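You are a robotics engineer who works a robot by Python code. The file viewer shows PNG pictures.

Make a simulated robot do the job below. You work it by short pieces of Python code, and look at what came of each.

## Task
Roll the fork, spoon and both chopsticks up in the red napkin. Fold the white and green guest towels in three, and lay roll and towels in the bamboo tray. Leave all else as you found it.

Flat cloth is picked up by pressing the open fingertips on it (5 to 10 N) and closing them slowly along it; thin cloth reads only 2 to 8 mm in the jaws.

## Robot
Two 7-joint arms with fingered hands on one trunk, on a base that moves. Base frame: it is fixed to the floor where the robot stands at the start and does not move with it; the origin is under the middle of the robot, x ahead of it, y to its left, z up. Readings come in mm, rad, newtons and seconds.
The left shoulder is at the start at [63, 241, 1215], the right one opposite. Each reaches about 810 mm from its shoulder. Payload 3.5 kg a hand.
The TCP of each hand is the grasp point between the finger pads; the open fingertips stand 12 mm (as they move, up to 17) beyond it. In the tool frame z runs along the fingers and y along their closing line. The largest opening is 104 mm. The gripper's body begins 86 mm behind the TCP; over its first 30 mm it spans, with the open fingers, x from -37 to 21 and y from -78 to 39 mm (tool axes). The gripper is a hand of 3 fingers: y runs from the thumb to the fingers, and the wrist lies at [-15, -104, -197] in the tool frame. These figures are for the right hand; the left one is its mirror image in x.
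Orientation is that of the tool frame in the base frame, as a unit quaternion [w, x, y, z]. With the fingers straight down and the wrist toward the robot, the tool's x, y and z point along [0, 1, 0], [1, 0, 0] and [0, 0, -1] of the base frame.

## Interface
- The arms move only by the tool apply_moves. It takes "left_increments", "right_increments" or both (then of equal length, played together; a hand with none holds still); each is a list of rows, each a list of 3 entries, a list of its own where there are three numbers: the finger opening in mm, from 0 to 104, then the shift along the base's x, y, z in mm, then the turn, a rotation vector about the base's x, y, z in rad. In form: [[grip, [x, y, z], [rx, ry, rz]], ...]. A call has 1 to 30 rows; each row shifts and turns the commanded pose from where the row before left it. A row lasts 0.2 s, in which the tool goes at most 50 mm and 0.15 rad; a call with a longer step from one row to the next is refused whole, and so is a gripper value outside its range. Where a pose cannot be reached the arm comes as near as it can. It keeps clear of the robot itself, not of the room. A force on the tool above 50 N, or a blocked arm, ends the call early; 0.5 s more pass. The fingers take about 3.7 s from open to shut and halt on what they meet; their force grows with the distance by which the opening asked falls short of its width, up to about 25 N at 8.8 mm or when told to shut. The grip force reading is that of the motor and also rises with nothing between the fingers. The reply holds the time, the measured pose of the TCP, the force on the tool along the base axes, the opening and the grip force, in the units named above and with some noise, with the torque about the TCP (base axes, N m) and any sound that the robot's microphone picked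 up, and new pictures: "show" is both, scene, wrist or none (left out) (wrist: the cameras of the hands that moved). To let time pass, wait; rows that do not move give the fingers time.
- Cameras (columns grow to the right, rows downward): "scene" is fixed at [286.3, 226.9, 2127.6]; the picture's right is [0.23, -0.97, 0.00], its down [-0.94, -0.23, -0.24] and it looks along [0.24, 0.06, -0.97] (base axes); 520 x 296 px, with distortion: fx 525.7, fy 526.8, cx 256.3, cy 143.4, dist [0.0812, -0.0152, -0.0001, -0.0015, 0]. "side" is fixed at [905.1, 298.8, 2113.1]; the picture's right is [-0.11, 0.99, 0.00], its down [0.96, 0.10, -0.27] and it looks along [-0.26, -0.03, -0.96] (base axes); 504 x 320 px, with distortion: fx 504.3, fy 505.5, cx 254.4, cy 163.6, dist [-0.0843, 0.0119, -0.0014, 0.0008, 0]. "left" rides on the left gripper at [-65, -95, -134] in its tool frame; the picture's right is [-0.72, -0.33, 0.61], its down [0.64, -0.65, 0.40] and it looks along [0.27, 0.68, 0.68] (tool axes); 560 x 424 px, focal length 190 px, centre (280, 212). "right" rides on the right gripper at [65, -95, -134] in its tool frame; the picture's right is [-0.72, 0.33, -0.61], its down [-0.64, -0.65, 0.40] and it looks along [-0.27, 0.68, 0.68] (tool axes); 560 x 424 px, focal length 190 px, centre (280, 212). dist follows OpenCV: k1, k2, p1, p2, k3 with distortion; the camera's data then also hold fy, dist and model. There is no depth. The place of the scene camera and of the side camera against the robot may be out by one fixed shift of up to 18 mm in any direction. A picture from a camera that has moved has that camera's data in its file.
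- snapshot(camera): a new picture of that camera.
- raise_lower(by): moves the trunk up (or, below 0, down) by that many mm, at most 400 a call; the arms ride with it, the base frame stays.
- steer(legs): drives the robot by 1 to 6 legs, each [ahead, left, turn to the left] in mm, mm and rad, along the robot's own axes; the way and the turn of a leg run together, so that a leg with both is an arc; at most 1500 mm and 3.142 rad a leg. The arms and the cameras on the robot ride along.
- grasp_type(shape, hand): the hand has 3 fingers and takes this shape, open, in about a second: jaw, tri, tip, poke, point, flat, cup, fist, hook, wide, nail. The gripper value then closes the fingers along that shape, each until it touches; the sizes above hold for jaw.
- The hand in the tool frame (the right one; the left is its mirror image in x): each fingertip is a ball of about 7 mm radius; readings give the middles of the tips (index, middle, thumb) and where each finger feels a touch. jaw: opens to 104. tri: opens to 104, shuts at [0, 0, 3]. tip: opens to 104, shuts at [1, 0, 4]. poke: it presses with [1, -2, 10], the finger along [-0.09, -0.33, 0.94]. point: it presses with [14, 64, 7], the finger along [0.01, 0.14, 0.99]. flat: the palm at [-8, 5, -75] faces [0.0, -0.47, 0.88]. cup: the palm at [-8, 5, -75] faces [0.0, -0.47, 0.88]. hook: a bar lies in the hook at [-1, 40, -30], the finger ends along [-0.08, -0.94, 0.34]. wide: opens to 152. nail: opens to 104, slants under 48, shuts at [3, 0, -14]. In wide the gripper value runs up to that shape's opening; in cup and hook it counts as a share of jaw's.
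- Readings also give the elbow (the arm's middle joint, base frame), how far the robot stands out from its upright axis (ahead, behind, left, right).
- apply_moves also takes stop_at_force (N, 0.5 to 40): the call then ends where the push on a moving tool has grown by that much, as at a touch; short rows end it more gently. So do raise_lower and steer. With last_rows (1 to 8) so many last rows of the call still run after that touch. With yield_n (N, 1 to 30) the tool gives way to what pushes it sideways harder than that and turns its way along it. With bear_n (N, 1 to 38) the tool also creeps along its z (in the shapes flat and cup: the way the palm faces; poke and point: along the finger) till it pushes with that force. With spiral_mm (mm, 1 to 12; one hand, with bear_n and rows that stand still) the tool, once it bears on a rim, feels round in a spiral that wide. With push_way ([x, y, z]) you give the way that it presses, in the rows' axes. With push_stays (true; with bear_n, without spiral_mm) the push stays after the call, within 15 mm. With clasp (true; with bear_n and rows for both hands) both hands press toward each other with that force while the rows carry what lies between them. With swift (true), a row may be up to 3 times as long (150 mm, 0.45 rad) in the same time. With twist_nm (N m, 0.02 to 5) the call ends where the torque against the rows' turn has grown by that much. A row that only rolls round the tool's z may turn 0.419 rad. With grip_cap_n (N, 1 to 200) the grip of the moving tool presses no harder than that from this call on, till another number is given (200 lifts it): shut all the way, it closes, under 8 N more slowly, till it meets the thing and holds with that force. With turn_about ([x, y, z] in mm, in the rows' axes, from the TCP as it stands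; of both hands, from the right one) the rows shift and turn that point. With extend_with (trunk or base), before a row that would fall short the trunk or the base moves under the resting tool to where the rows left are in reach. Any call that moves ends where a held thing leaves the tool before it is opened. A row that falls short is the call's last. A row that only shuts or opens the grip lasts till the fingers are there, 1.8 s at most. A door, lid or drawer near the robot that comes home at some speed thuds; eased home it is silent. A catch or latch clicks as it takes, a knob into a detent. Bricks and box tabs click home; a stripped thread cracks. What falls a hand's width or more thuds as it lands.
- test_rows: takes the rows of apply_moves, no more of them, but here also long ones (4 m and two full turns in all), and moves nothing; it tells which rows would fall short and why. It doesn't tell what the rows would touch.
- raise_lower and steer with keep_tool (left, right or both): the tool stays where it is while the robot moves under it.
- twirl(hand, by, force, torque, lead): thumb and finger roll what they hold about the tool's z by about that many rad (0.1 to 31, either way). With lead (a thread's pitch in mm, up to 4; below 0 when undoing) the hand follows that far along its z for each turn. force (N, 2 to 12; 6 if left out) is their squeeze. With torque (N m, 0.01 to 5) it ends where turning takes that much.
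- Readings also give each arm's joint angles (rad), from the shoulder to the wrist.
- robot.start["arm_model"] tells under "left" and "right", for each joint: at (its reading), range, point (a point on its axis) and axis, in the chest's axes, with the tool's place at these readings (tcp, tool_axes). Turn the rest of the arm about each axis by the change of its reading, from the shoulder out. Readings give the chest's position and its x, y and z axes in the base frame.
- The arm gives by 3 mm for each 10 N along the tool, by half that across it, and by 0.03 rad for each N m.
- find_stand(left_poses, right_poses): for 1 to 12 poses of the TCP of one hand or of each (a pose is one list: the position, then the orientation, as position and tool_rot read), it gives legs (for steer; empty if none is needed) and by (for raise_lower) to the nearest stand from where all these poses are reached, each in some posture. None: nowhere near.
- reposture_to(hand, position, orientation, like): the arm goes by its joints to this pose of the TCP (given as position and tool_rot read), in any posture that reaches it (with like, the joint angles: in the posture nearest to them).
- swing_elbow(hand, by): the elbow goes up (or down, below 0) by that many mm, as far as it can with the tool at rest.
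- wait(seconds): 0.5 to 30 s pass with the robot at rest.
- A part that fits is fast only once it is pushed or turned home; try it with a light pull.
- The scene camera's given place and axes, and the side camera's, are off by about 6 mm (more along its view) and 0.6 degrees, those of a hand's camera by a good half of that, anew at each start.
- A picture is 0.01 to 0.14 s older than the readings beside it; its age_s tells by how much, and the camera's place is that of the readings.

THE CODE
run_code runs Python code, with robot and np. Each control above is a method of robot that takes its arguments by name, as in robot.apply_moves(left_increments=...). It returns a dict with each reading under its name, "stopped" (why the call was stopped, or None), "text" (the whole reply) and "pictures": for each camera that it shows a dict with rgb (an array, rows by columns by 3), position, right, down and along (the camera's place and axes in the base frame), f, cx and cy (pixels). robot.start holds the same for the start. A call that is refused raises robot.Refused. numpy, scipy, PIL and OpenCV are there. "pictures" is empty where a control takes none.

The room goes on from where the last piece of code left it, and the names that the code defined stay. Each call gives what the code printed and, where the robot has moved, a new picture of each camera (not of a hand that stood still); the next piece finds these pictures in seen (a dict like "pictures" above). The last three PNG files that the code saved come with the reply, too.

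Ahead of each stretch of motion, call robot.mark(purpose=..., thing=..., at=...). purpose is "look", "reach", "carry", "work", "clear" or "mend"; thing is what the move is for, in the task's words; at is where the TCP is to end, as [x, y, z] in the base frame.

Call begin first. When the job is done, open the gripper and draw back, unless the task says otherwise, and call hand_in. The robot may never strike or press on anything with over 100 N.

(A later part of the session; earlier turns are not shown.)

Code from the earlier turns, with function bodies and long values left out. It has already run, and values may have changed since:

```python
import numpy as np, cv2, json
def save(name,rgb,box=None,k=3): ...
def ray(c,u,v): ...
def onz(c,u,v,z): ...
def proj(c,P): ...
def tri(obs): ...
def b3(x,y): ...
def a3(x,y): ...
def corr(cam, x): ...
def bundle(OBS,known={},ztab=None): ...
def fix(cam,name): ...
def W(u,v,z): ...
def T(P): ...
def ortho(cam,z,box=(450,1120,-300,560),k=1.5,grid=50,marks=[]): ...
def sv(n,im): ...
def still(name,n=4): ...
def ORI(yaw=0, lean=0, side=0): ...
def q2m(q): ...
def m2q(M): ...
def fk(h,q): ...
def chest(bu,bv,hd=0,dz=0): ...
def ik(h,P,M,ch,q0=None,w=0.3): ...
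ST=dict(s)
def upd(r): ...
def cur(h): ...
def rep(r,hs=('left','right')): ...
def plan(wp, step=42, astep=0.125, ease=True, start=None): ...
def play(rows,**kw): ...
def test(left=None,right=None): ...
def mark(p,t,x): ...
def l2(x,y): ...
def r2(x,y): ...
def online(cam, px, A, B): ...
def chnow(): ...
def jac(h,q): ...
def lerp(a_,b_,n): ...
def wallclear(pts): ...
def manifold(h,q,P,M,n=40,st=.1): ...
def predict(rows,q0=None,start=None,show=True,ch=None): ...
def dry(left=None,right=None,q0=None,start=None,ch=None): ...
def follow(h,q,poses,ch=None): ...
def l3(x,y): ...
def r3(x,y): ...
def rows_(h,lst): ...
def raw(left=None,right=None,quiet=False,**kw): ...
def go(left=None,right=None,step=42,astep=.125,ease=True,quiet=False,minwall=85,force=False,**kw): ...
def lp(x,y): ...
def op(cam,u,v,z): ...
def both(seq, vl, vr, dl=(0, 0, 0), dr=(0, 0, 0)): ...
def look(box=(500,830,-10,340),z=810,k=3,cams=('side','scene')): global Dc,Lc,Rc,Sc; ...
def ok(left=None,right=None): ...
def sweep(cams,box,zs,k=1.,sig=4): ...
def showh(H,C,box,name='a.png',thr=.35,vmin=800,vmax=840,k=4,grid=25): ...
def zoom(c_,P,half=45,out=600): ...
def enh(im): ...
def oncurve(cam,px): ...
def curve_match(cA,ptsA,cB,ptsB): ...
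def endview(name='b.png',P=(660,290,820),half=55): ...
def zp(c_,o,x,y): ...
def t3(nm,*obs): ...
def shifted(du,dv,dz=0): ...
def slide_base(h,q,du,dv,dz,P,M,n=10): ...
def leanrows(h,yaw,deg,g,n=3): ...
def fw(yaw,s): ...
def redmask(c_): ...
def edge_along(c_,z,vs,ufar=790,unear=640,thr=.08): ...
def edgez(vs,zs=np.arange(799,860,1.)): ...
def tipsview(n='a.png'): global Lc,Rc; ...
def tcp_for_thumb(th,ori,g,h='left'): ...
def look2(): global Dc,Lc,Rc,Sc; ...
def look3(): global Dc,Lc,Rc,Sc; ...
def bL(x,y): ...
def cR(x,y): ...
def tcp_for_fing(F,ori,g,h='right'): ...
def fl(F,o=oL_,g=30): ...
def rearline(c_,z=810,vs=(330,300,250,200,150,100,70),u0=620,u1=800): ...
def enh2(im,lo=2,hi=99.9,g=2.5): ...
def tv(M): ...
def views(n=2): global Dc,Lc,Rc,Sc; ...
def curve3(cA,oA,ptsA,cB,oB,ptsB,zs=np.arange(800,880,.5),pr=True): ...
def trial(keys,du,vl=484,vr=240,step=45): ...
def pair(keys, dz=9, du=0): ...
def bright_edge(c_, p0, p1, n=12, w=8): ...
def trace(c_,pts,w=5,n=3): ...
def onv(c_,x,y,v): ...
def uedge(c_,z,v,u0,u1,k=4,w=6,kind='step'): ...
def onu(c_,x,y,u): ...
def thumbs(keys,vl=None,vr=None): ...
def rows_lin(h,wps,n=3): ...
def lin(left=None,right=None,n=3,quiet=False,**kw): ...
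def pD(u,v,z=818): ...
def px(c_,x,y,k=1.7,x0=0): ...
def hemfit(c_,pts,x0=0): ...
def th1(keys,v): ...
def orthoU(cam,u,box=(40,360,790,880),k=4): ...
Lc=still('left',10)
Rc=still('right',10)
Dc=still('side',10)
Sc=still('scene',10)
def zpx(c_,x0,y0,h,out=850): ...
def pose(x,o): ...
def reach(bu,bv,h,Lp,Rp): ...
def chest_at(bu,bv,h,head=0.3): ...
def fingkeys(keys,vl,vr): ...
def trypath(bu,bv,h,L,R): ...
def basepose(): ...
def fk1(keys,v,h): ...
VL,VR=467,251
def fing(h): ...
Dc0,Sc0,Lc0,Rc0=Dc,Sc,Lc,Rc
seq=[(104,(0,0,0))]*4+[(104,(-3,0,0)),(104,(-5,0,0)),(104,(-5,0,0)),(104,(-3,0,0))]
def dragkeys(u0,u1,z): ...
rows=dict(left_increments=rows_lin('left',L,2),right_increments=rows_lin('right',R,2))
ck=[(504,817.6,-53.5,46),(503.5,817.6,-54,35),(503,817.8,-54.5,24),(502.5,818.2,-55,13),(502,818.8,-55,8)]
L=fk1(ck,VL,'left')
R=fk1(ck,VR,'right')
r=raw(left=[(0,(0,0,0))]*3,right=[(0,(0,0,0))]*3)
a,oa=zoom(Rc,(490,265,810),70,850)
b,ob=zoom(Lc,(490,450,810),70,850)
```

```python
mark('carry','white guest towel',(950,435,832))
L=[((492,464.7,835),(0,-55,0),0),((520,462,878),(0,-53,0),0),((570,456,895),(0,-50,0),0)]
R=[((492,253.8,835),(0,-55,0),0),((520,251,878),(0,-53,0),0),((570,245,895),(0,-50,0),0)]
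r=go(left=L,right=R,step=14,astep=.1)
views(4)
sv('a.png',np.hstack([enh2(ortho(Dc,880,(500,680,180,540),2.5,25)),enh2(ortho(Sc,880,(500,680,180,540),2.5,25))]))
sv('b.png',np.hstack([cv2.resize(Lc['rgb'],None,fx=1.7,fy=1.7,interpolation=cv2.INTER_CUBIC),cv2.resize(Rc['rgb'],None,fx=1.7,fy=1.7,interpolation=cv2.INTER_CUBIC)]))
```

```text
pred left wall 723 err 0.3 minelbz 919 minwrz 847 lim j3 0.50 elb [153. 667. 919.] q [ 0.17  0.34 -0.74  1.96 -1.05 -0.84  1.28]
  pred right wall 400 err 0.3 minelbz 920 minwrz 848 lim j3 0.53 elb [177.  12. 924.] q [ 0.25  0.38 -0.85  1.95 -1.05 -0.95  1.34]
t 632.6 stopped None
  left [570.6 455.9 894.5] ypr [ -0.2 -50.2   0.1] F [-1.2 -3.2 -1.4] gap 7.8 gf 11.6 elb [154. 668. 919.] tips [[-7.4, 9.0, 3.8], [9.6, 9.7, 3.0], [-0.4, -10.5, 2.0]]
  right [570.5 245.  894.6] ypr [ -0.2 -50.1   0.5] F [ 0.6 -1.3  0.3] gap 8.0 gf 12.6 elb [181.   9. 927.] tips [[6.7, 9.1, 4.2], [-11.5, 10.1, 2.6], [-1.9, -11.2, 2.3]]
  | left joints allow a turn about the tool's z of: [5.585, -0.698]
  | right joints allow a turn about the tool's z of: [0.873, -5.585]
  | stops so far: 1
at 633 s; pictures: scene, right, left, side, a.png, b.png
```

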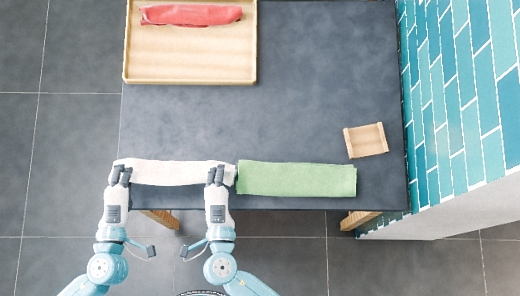

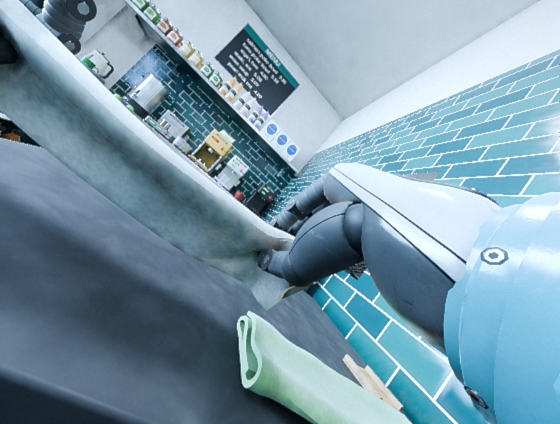

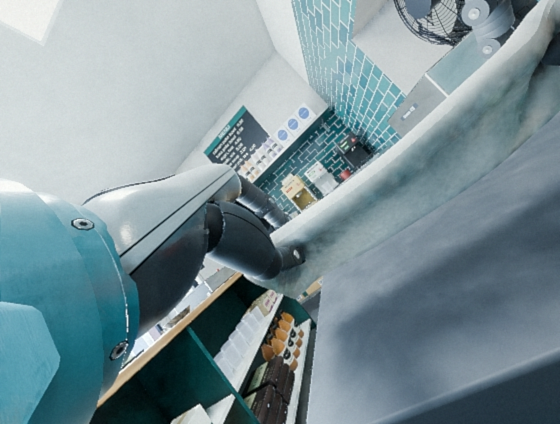

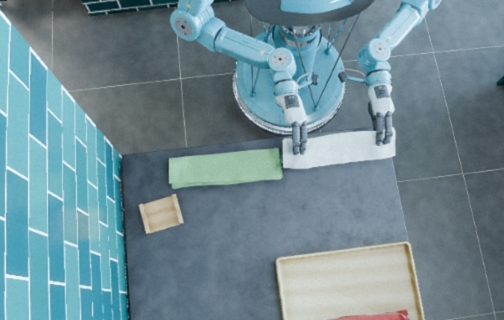

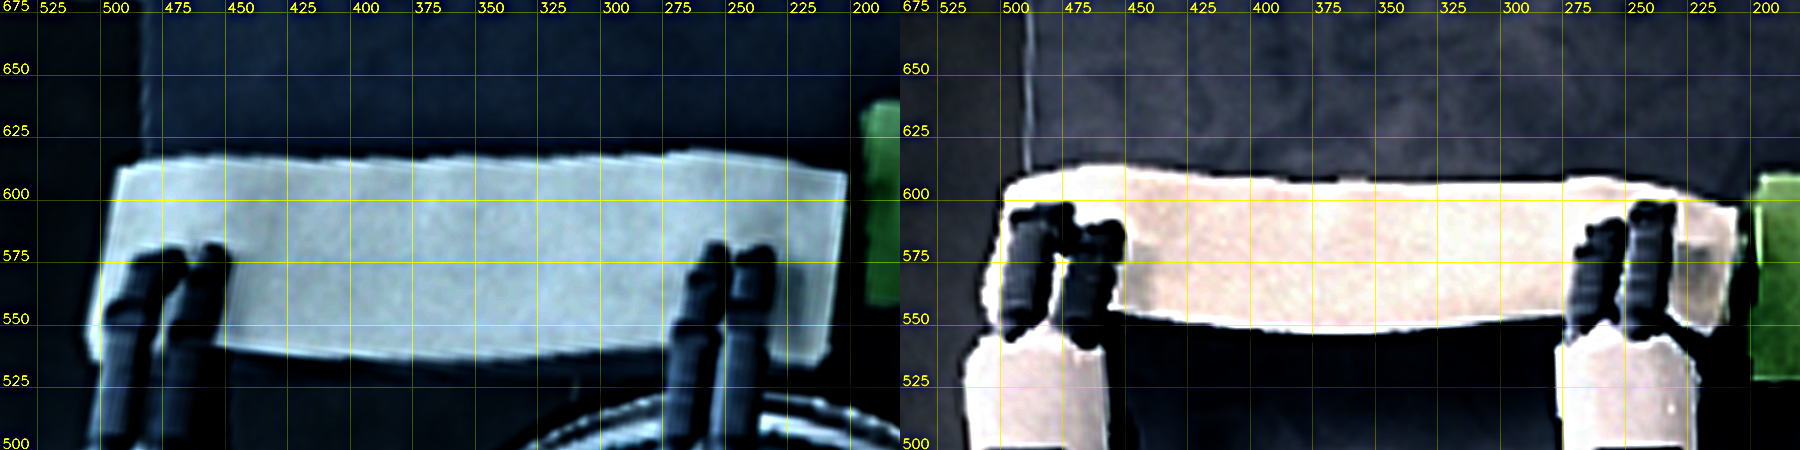

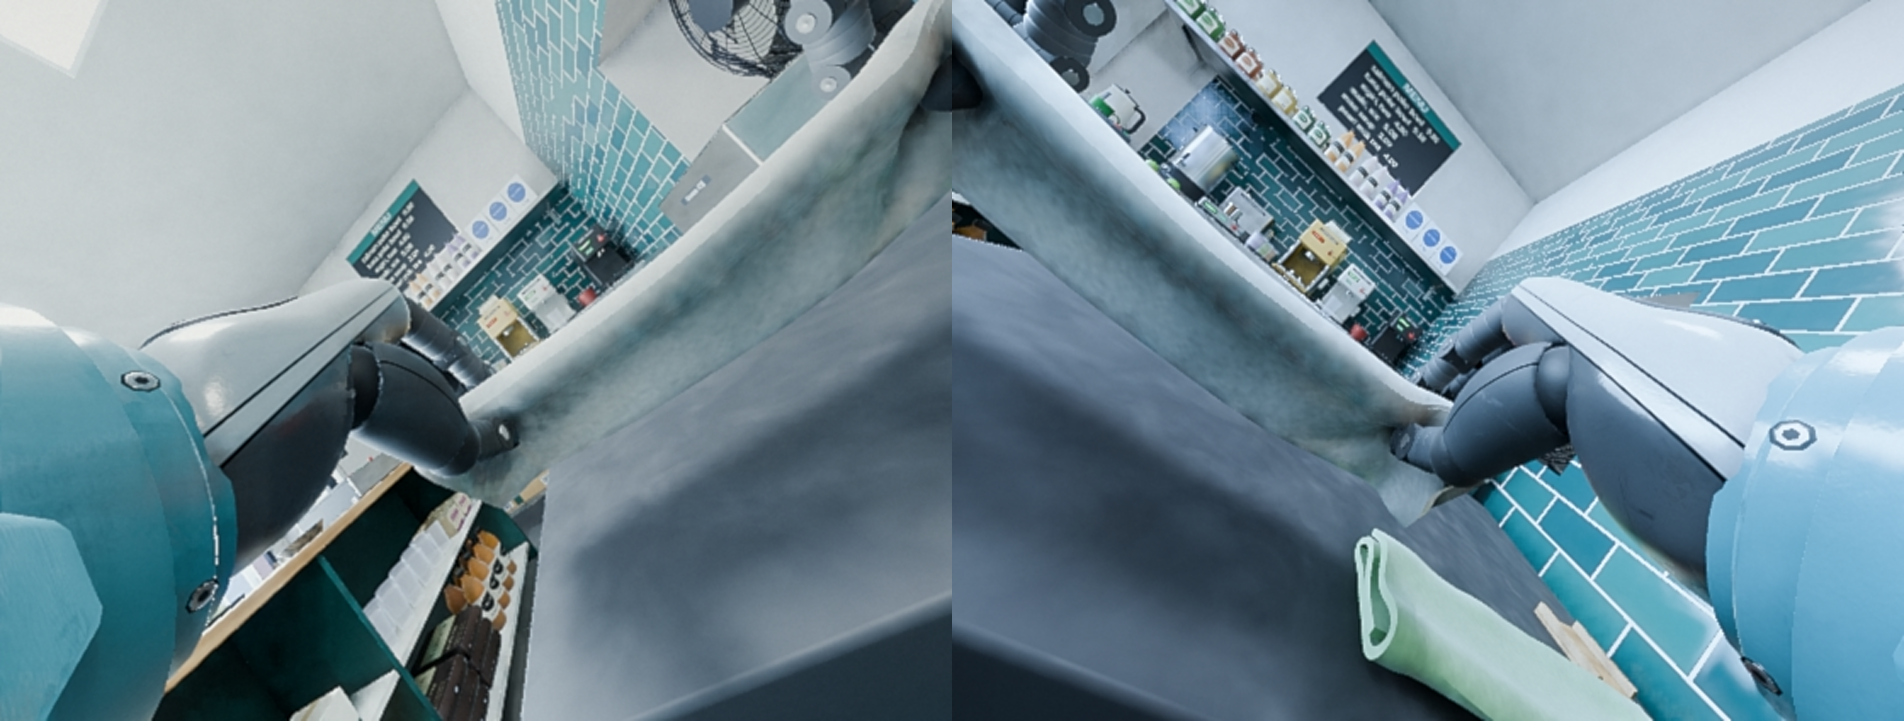

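```python
r=upd(robot.steer(legs=[[190,-8,0]]));rep(r);print(basepose())
L=[((860,440,895),(0,-45,0),0),((940,435,880),(0,-42,0),0),((962,435,856),(0,-40,0),0)]
R=[((860,229,895),(0,-45,0),0),((940,224,880),(0,-42,0),0),((962,224,856),(0,-40,0),0)]
r=go(left=L,right=R,step=18,astep=.1)
views(4)
sv('a.png',np.hstack([enh2(ortho(Dc,825,(820,1090,150,510),2.5,25),g=1.5),enh2(ortho(Sc,825,(820,1090,150,510),2.5,25),g=3)]))
sv('b.png',np.hstack([cv2.resize(Lc['rgb'],None,fx=1.7,fy=1.7,interpolation=cv2.INTER_CUBIC),cv2.resize(Rc['rgb'],None,fx=1.7,fy=1.7,interpolation=cv2.INTER_CUBIC)]))
```

```text
t 634.6 stopped None
  left [758.9 452.3 895.1] ypr [  0.1 -50.3   0.2] F [-0.4 -2.4 -0.7] gap 7.8 gf 12.4 elb [341. 661. 920.] tips [[-7.4, 9.0, 3.8], [9.6, 9.7, 3.0], [-0.4, -10.5, 2.0]]
  right [760.  240.9 894.7] ypr [  0.2 -50.1   0.3] F [ 1.2 -1.6  0.4] gap 8.0 gf 11.8 elb [372.   3. 927.] tips [[6.7, 9.1, 4.2], [-11.5, 10.1, 2.6], [-1.9, -11.2, 2.3]]
  | stops so far: 1
(array([249.2, 336.5,   0. ]), np.float64(0.79), array([ 291.,  337., 1211.]))
  pred left wall 688 err 0.3 minelbz 920 minwrz 940 lim j1 0.45 elb [509. 577. 983.] q [ 0.78  0.05 -0.69  1.   -0.79 -0.54  1.3 ]
  pred right wall 260 err 0.2 minelbz 928 minwrz 940 lim j1 0.56 elb [516.  71. 984.] q [ 0.79  0.16 -0.79  1.07 -0.71 -0.59  1.36]
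t 638.5 stopped None
  left [961.7 434.5 856.1] ypr [  0. -40.  -0.] F [-0.8 -2.  -0.4] gap 7.4 gf 11.9 elb [508. 575. 981.] tips [[-7.4, 9.0, 3.8], [9.6, 9.7, 3.0], [-0.4, -10.5, 2.0]]
  right [961.6 224.  854.9] ypr [  0.3 -40.1  -0.1] F [ 0.4 -1.3  0.6] gap 6.7 gf 11.8 elb [514.  73. 982.] tips [[6.2, 7.9, 4.6], [-12.0, 8.9, 3.3], [-0.9, -12.0, 1.4]]
  | left joints allow a turn about the tool's z of: [1.745, -1.047]
  | right joints allow a turn about the tool's z of: [1.222, -1.745]
  | stops so far: 1
at 639 s; pictures: scene, right, left, side, a.png, b.png
```

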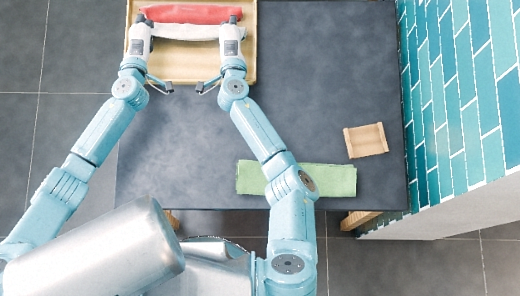

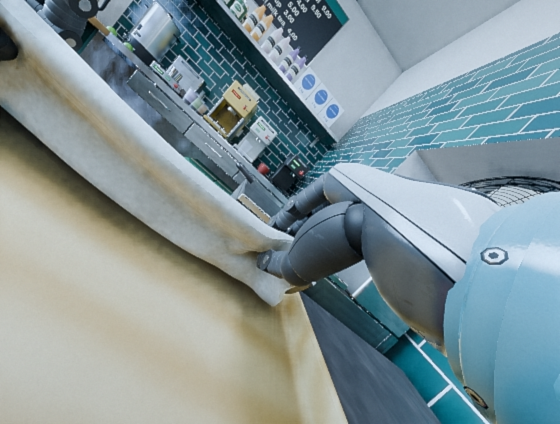

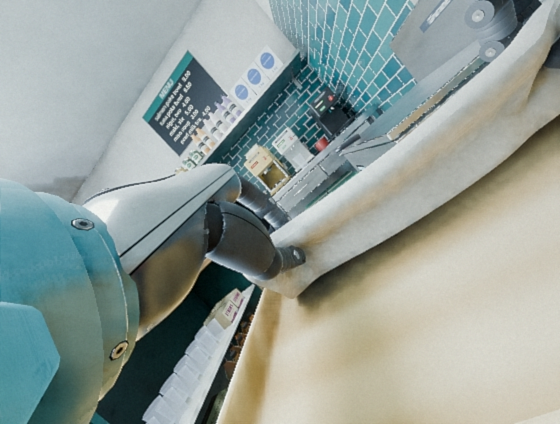

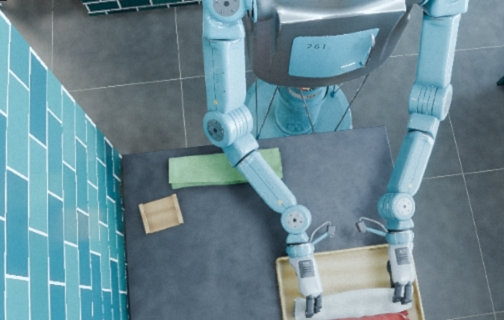

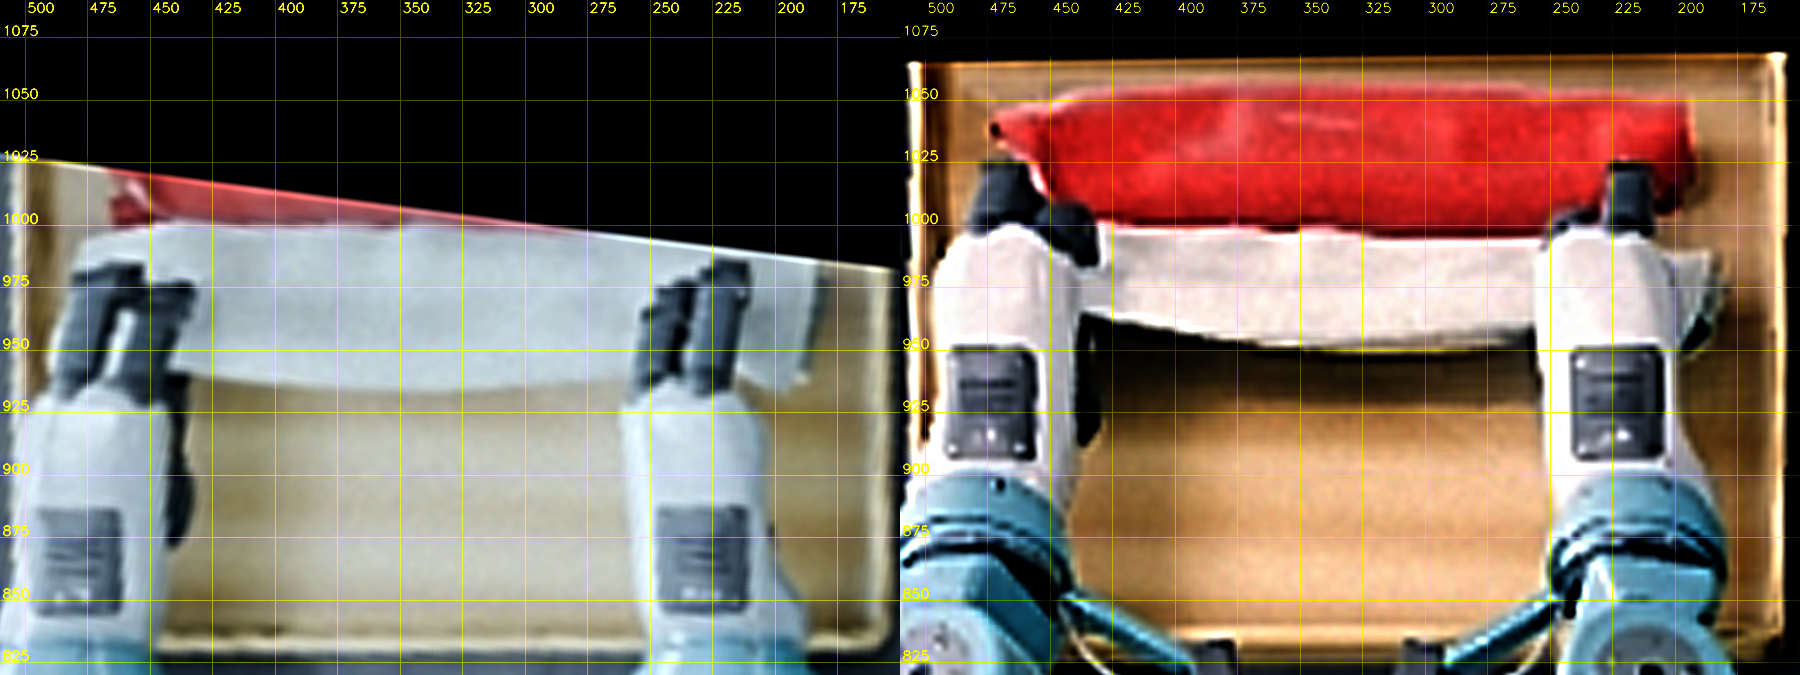

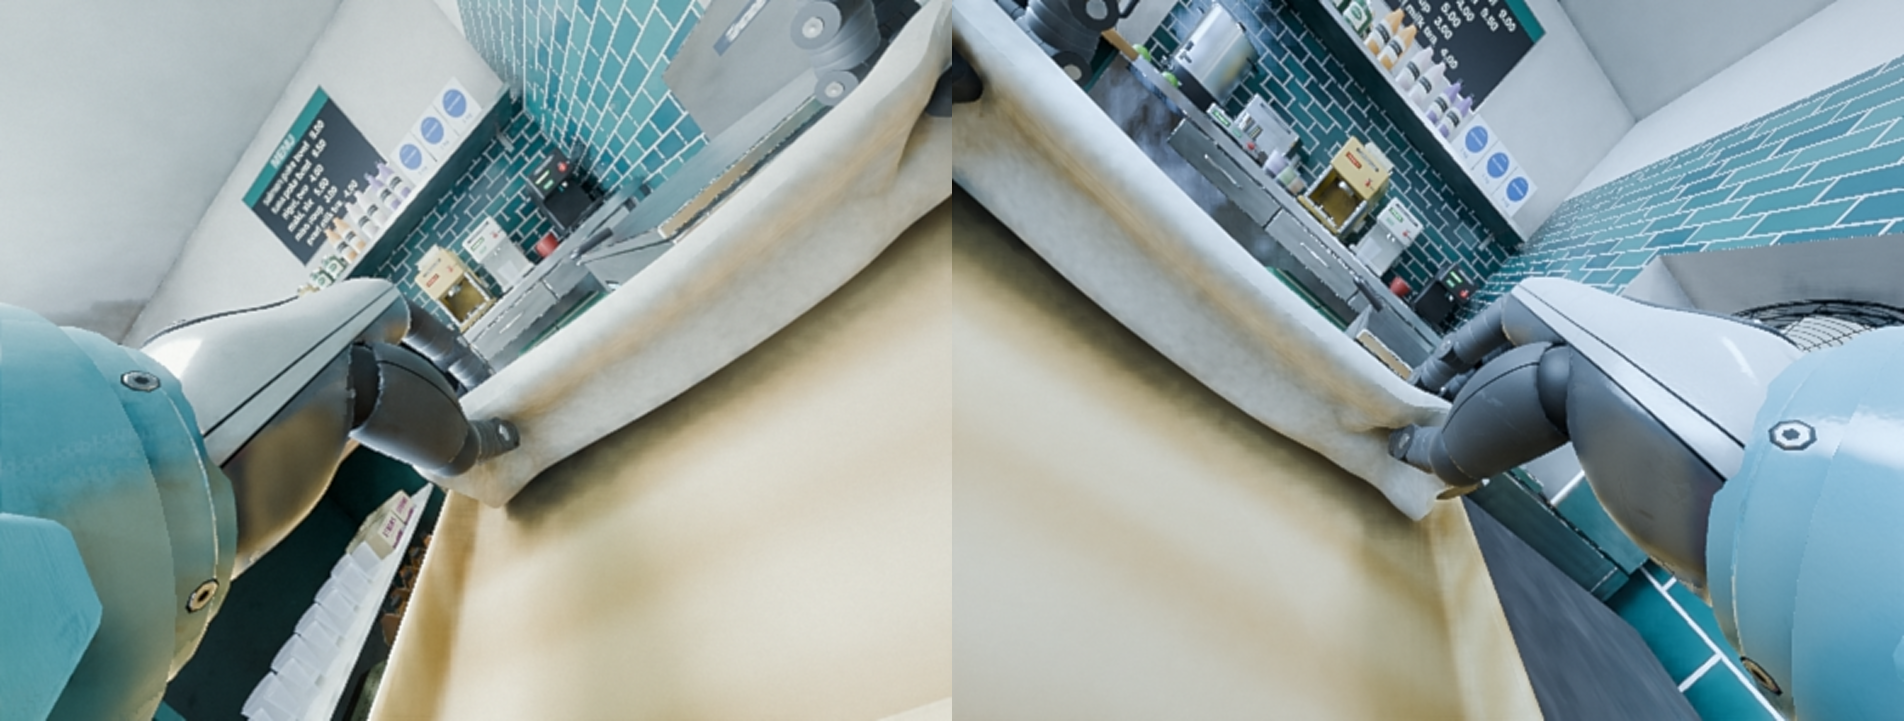

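```python
L=[((962,435,846),(0,-40,0),0),((959,435,837),(0,-40,0),0),((956,435,832),(0,-40,0),0)]
R=[((962,224,846),(0,-40,0),0),((959,224,837),(0,-40,0),0),((956,224,832),(0,-40,0),0)]
r=go(left=L,right=R,step=6,astep=.1)
views(4)
sv('a.png',np.hstack([enh2(ortho(Dc,820,(820,1090,150,510),2.5,25),g=1.5),enh2(ortho(Sc,820,(820,1090,150,510),2.5,25),g=3)]))
sv('b.png',np.hstack([cv2.resize(Lc['rgb'],None,fx=1.7,fy=1.7,interpolation=cv2.INTER_CUBIC),cv2.resize(Rc['rgb'],None,fx=1.7,fy=1.7,interpolation=cv2.INTER_CUBIC)]))
```

```text
pred left wall 688 err 0.2 minelbz 977 minwrz 916 lim j1 0.42 elb [503. 569. 977.] q [ 0.75  0.02 -0.66  0.93 -0.94 -0.49  1.41]
  pred right wall 312 err 0.1 minelbz 976 minwrz 916 lim j1 0.53 elb [508.  80. 976.] q [ 0.75  0.13 -0.75  1.   -0.84 -0.54  1.44]
t 641.0 stopped None
  left [955.3 434.8 831.2] ypr [  0. -40.  -0.] F [-0.4 -2.1  0.2] gap 7.4 gf 11.9 elb [502. 569. 976.] tips [[-7.4, 9.0, 3.8], [9.6, 9.7, 3.0], [-0.4, -10.5, 2.0]]
  right [955.5 224.1 832.8] ypr [ -0.1 -39.6  -0.3] F [ 0.4 -0.8  0.6] gap 6.7 gf 12.2 elb [511.  78. 978.] tips [[6.2, 7.9, 4.6], [-12.0, 8.9, 3.3], [-0.9, -12.0, 1.4]]
  | left joints allow a turn about the tool's z of: [1.571, -0.873]
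  | right joints allow a turn about the tool's z of: [1.047, -1.745]
  | stops so far: 1
at 641 s; pictures: scene, right, left, side, a.png, b.png
```

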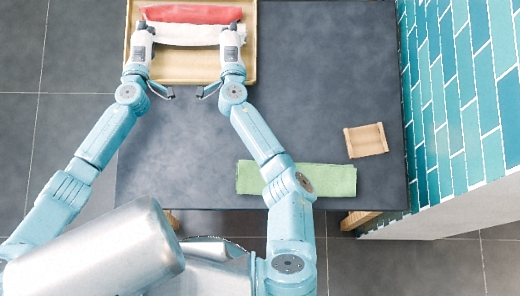

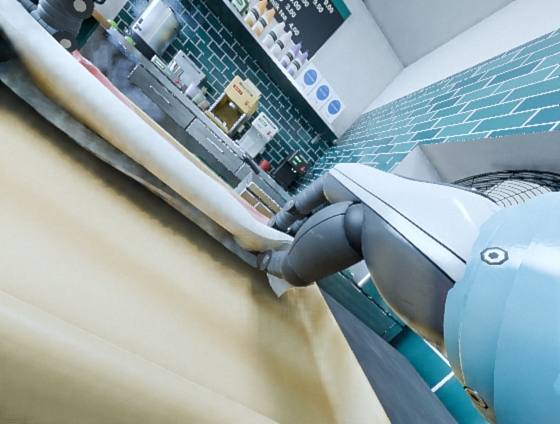

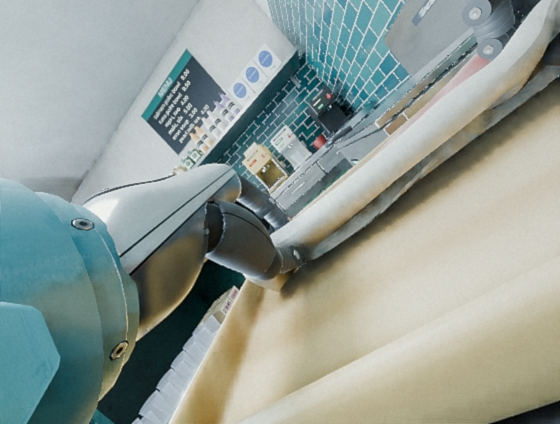

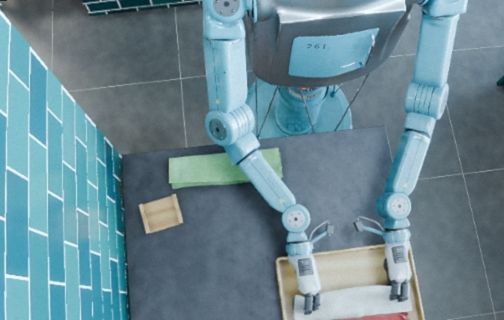

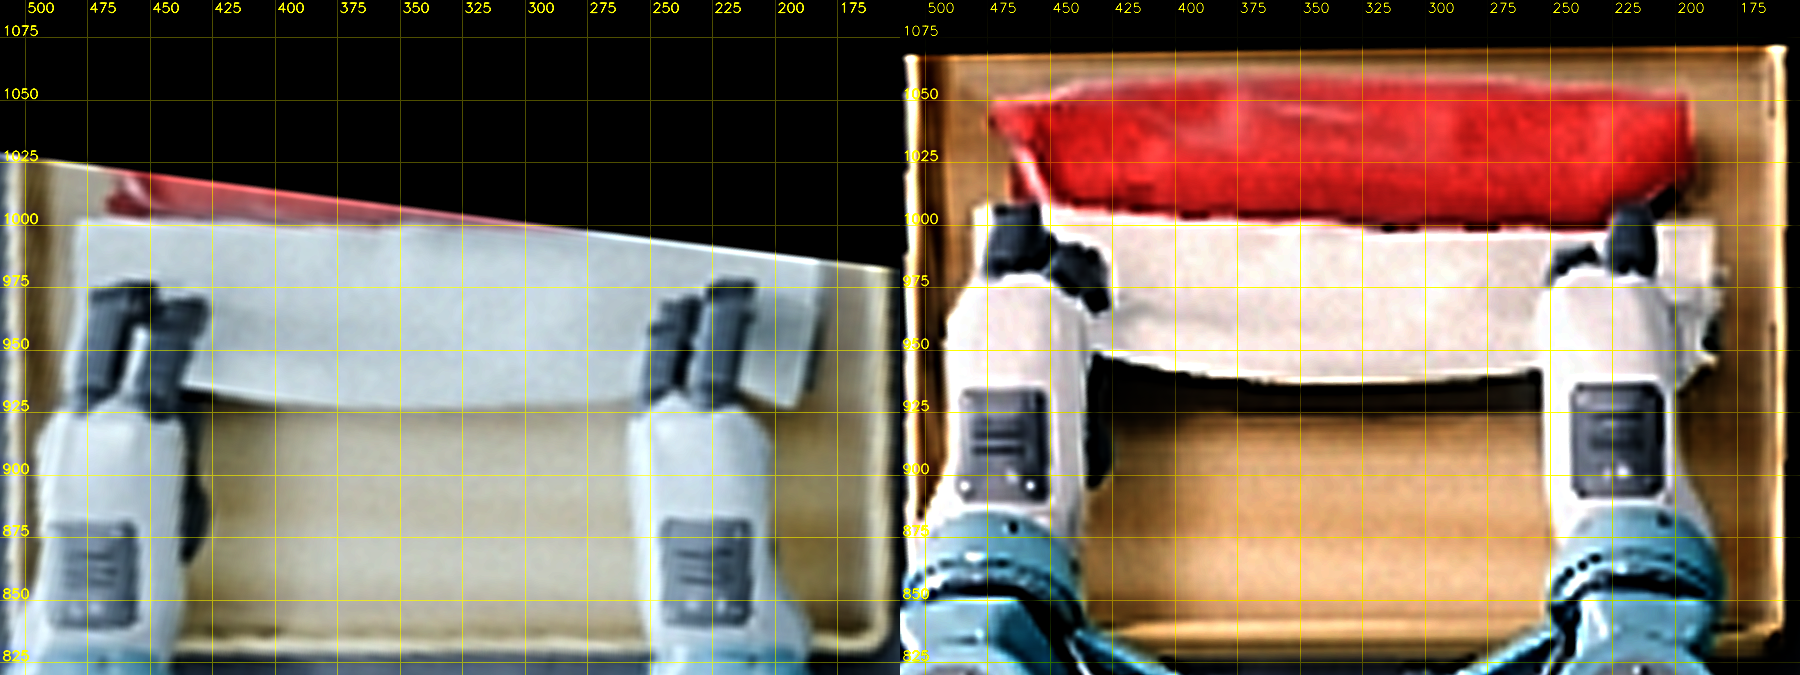

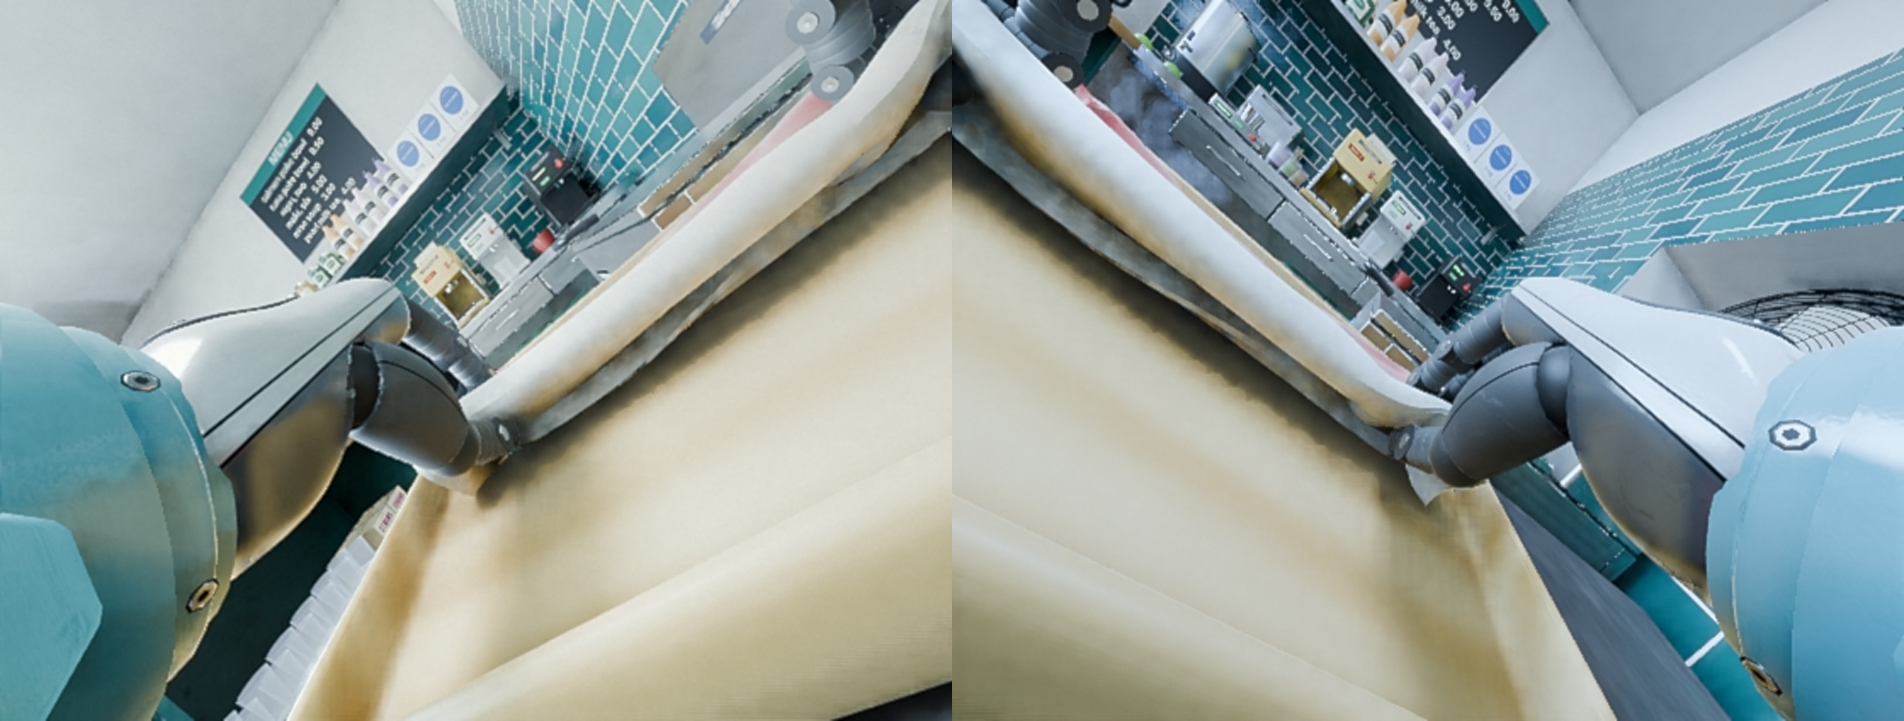

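```python
views(8)
for nm,c_,x0,pts in(('L',Lc,0,[(540,437),(600,402),(700,338),(800,268),(900,182),(720,290),(640,365)]),('R',Rc,952,[(1380,452),(1300,397),(1200,330),(1100,255),(1000,180),(1210,325),(1430,503)])):
    for p in pts: o=px(c_,*p,x0=x0);print(nm,p,[T(onz(*o,z)).round(0).tolist() for z in(807,812,820)])
a,oa=zoom(Rc,(965,290,815),95,900);b,ob=zoom(Lc,(965,370,815),95,900)
sv('a.png',np.hstack([enh(b),enh(a)]))
sv('b.png',np.hstack([enh(ortho(Dc,820,(900,1030,160,240),7,10)),enh2(ortho(Sc,820,(900,1030,160,240),7,10),g=4)]))
```

```text
L (540, 437) [[957.0, 423.0, 807.0], [945.0, 419.0, 812.0], [926.0, 413.0, 820.0]]
L (600, 402) [[948.0, 386.0, 807.0], [937.0, 385.0, 812.0], [919.0, 384.0, 820.0]]
L (700, 338) [[941.0, 337.0, 807.0], [930.0, 339.0, 812.0], [913.0, 344.0, 820.0]]
L (800, 268) [[939.0, 296.0, 807.0], [929.0, 301.0, 812.0], [912.0, 311.0, 820.0]]
L (900, 182) [[949.0, 251.0, 807.0], [937.0, 260.0, 812.0], [919.0, 274.0, 820.0]]
L (720, 290) [[970.0, 309.0, 807.0], [957.0, 314.0, 812.0], [937.0, 322.0, 820.0]]
L (640, 365) [[955.0, 360.0, 807.0], [943.0, 361.0, 812.0], [925.0, 363.0, 820.0]]
R (1380, 452) [[961.0, 223.0, 807.0], [950.0, 228.0, 812.0], [931.0, 235.0, 820.0]]
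R (1300, 397) [[956.0, 276.0, 807.0], [945.0, 276.0, 812.0], [927.0, 278.0, 820.0]]
R (1200, 330) [[950.0, 326.0, 807.0], [939.0, 324.0, 812.0], [922.0, 319.0, 820.0]]
R (1100, 255) [[951.0, 371.0, 807.0], [940.0, 365.0, 812.0], [923.0, 355.0, 820.0]]
R (1000, 180) [[952.0, 408.0, 807.0], [941.0, 399.0, 812.0], [923.0, 385.0, 820.0]]
R (1210, 325) [[961.0, 327.0, 807.0], [949.0, 324.0, 812.0], [930.0, 320.0, 820.0]]
R (1430, 503) [[947.0, 187.0, 807.0], [936.0, 194.0, 812.0], [919.0, 206.0, 820.0]]
at 641 s; pictures: a.png, b.png
```

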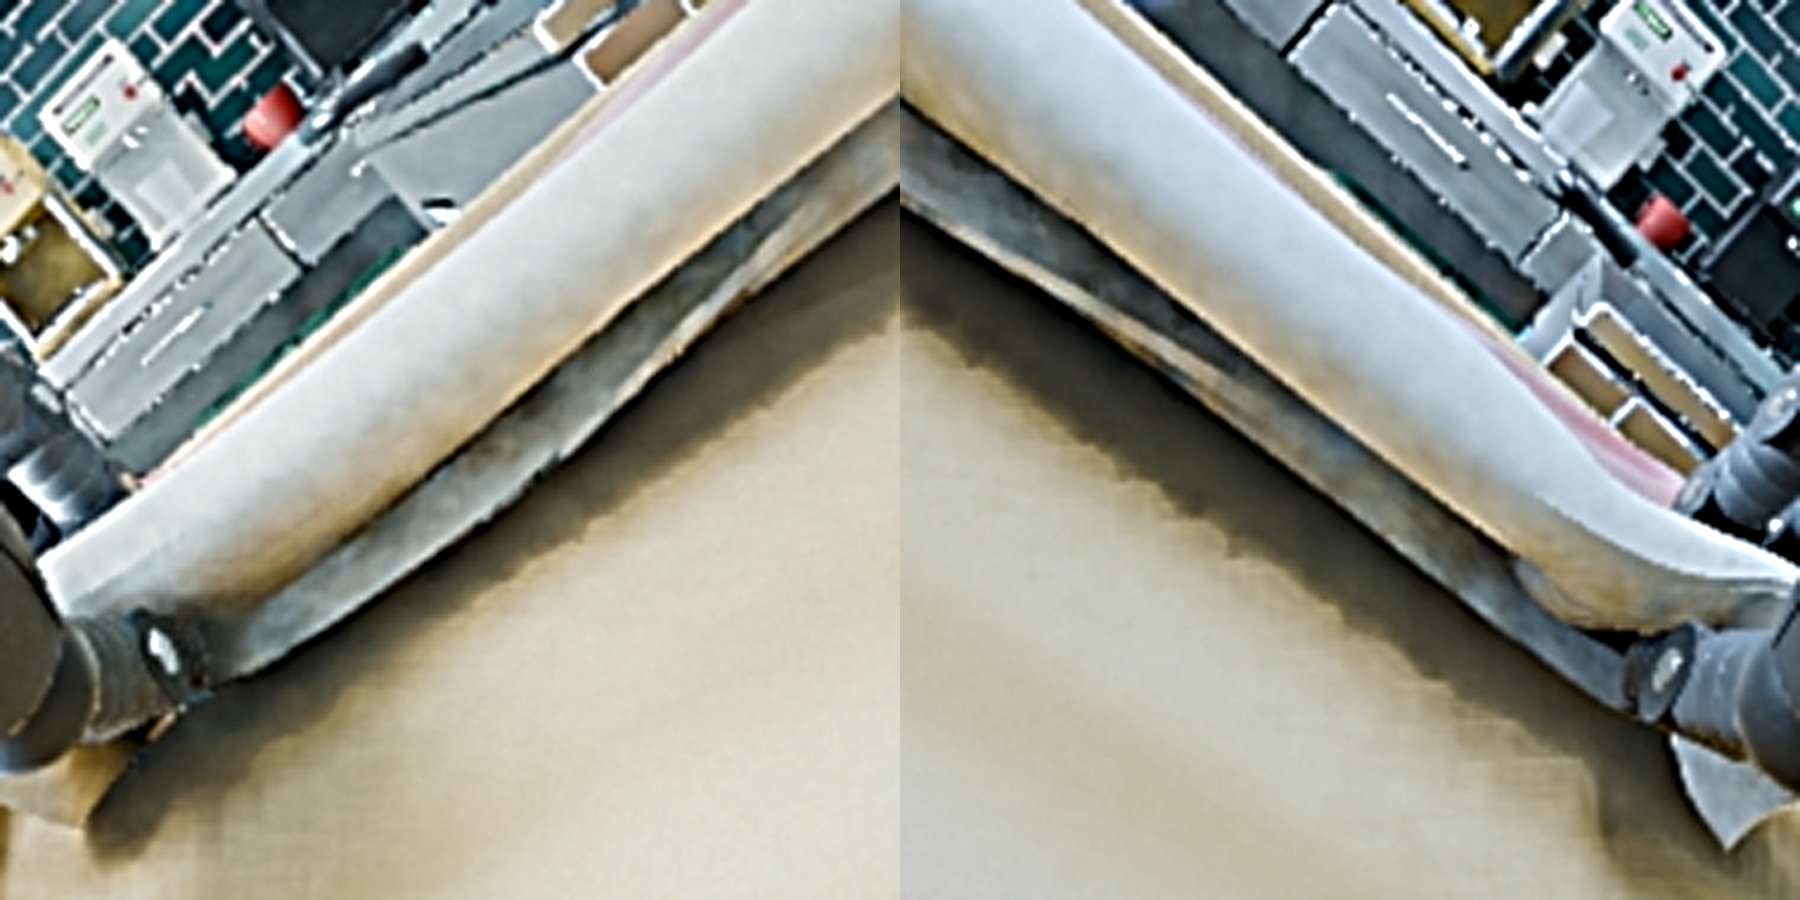

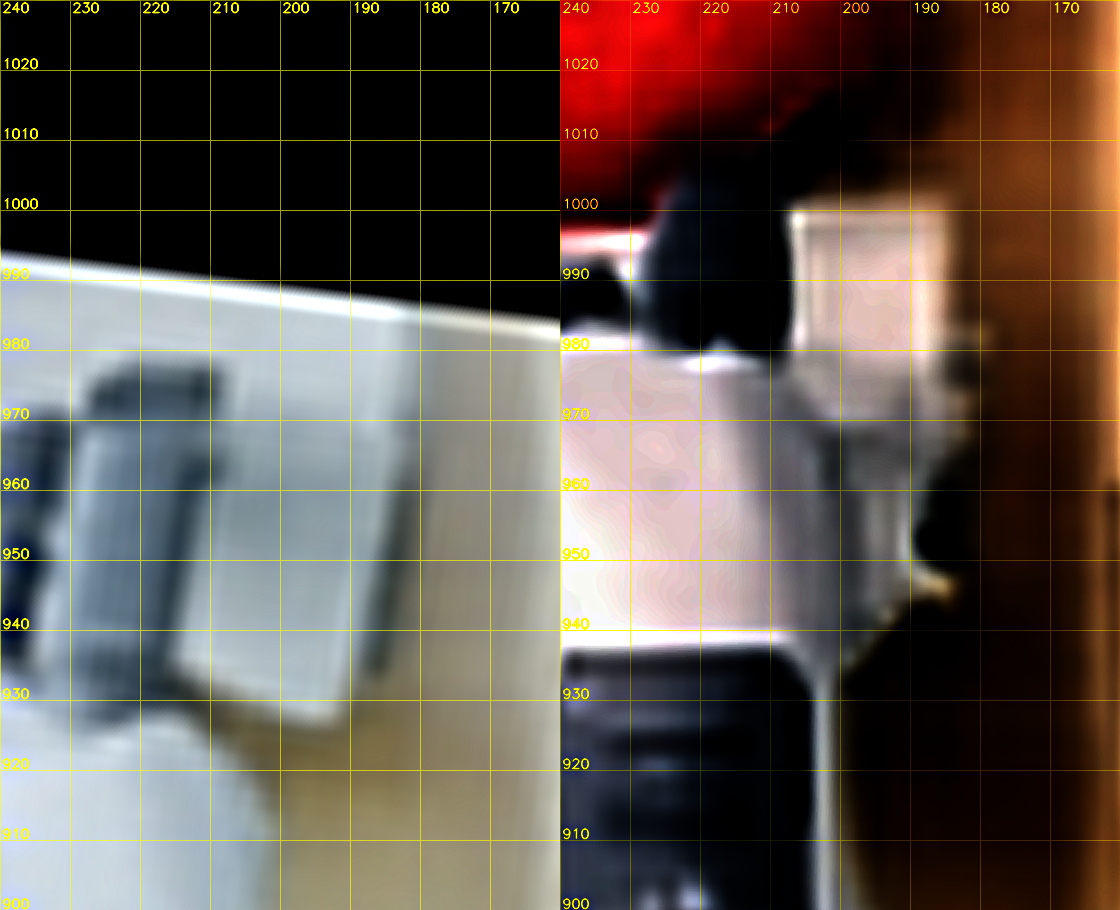

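```python
r=go(left=[((941,435,833),(0,-38,0),0)],right=[((941,224,833),(0,-38,0),0)],step=6,astep=.1)
views(4)
sv('a.png',np.hstack([enh2(ortho(Dc,820,(820,1090,150,510),2.5,25),g=1.5),enh2(ortho(Sc,820,(820,1090,150,510),2.5,25),g=3)]))
a,oa=zoom(Rc,(950,290,815),95,900);b,ob=zoom(Lc,(950,370,815),95,900)
sv('b.png',np.hstack([enh(b),enh(a)]))
```

```text
pred left wall 688 err 0.1 minelbz 968 minwrz 917 lim j1 0.43 elb [493. 579. 968.] q [ 0.7   0.06 -0.67  1.05 -0.78 -0.55  1.26]
  pred right wall 304 err 0.3 minelbz 973 minwrz 919 lim j1 0.55 elb [502.  66. 973.] q [ 0.73  0.18 -0.79  1.12 -0.71 -0.61  1.34]
t 642.4 stopped None
  left [941.4 435.2 833.3] ypr [  0.2 -37.9  -0.2] F [ 0.3 -1.4 -0.3] gap 6.8 gf 11.9 elb [495. 582. 970.] tips [[-7.4, 9.0, 3.8], [10.6, 10.0, 2.6], [-0.3, -10.9, 2.9]]
  right [941.2 224.3 832.9] ypr [ -0.1 -38.2   0.7] F [ 0.5 -1.   0.6] gap 6.5 gf 12.3 elb [501.  65. 972.] tips [[6.2, 7.9, 4.6], [-12.0, 8.9, 3.3], [-0.9, -12.0, 1.4]]
  | left joints allow a turn about the tool's z of: [1.745, -1.047]
  | right joints allow a turn about the tool's z of: [1.396, -1.92]
  | stops so far: 1
at 643 s; pictures: scene, right, left, side, a.png, b.png
```

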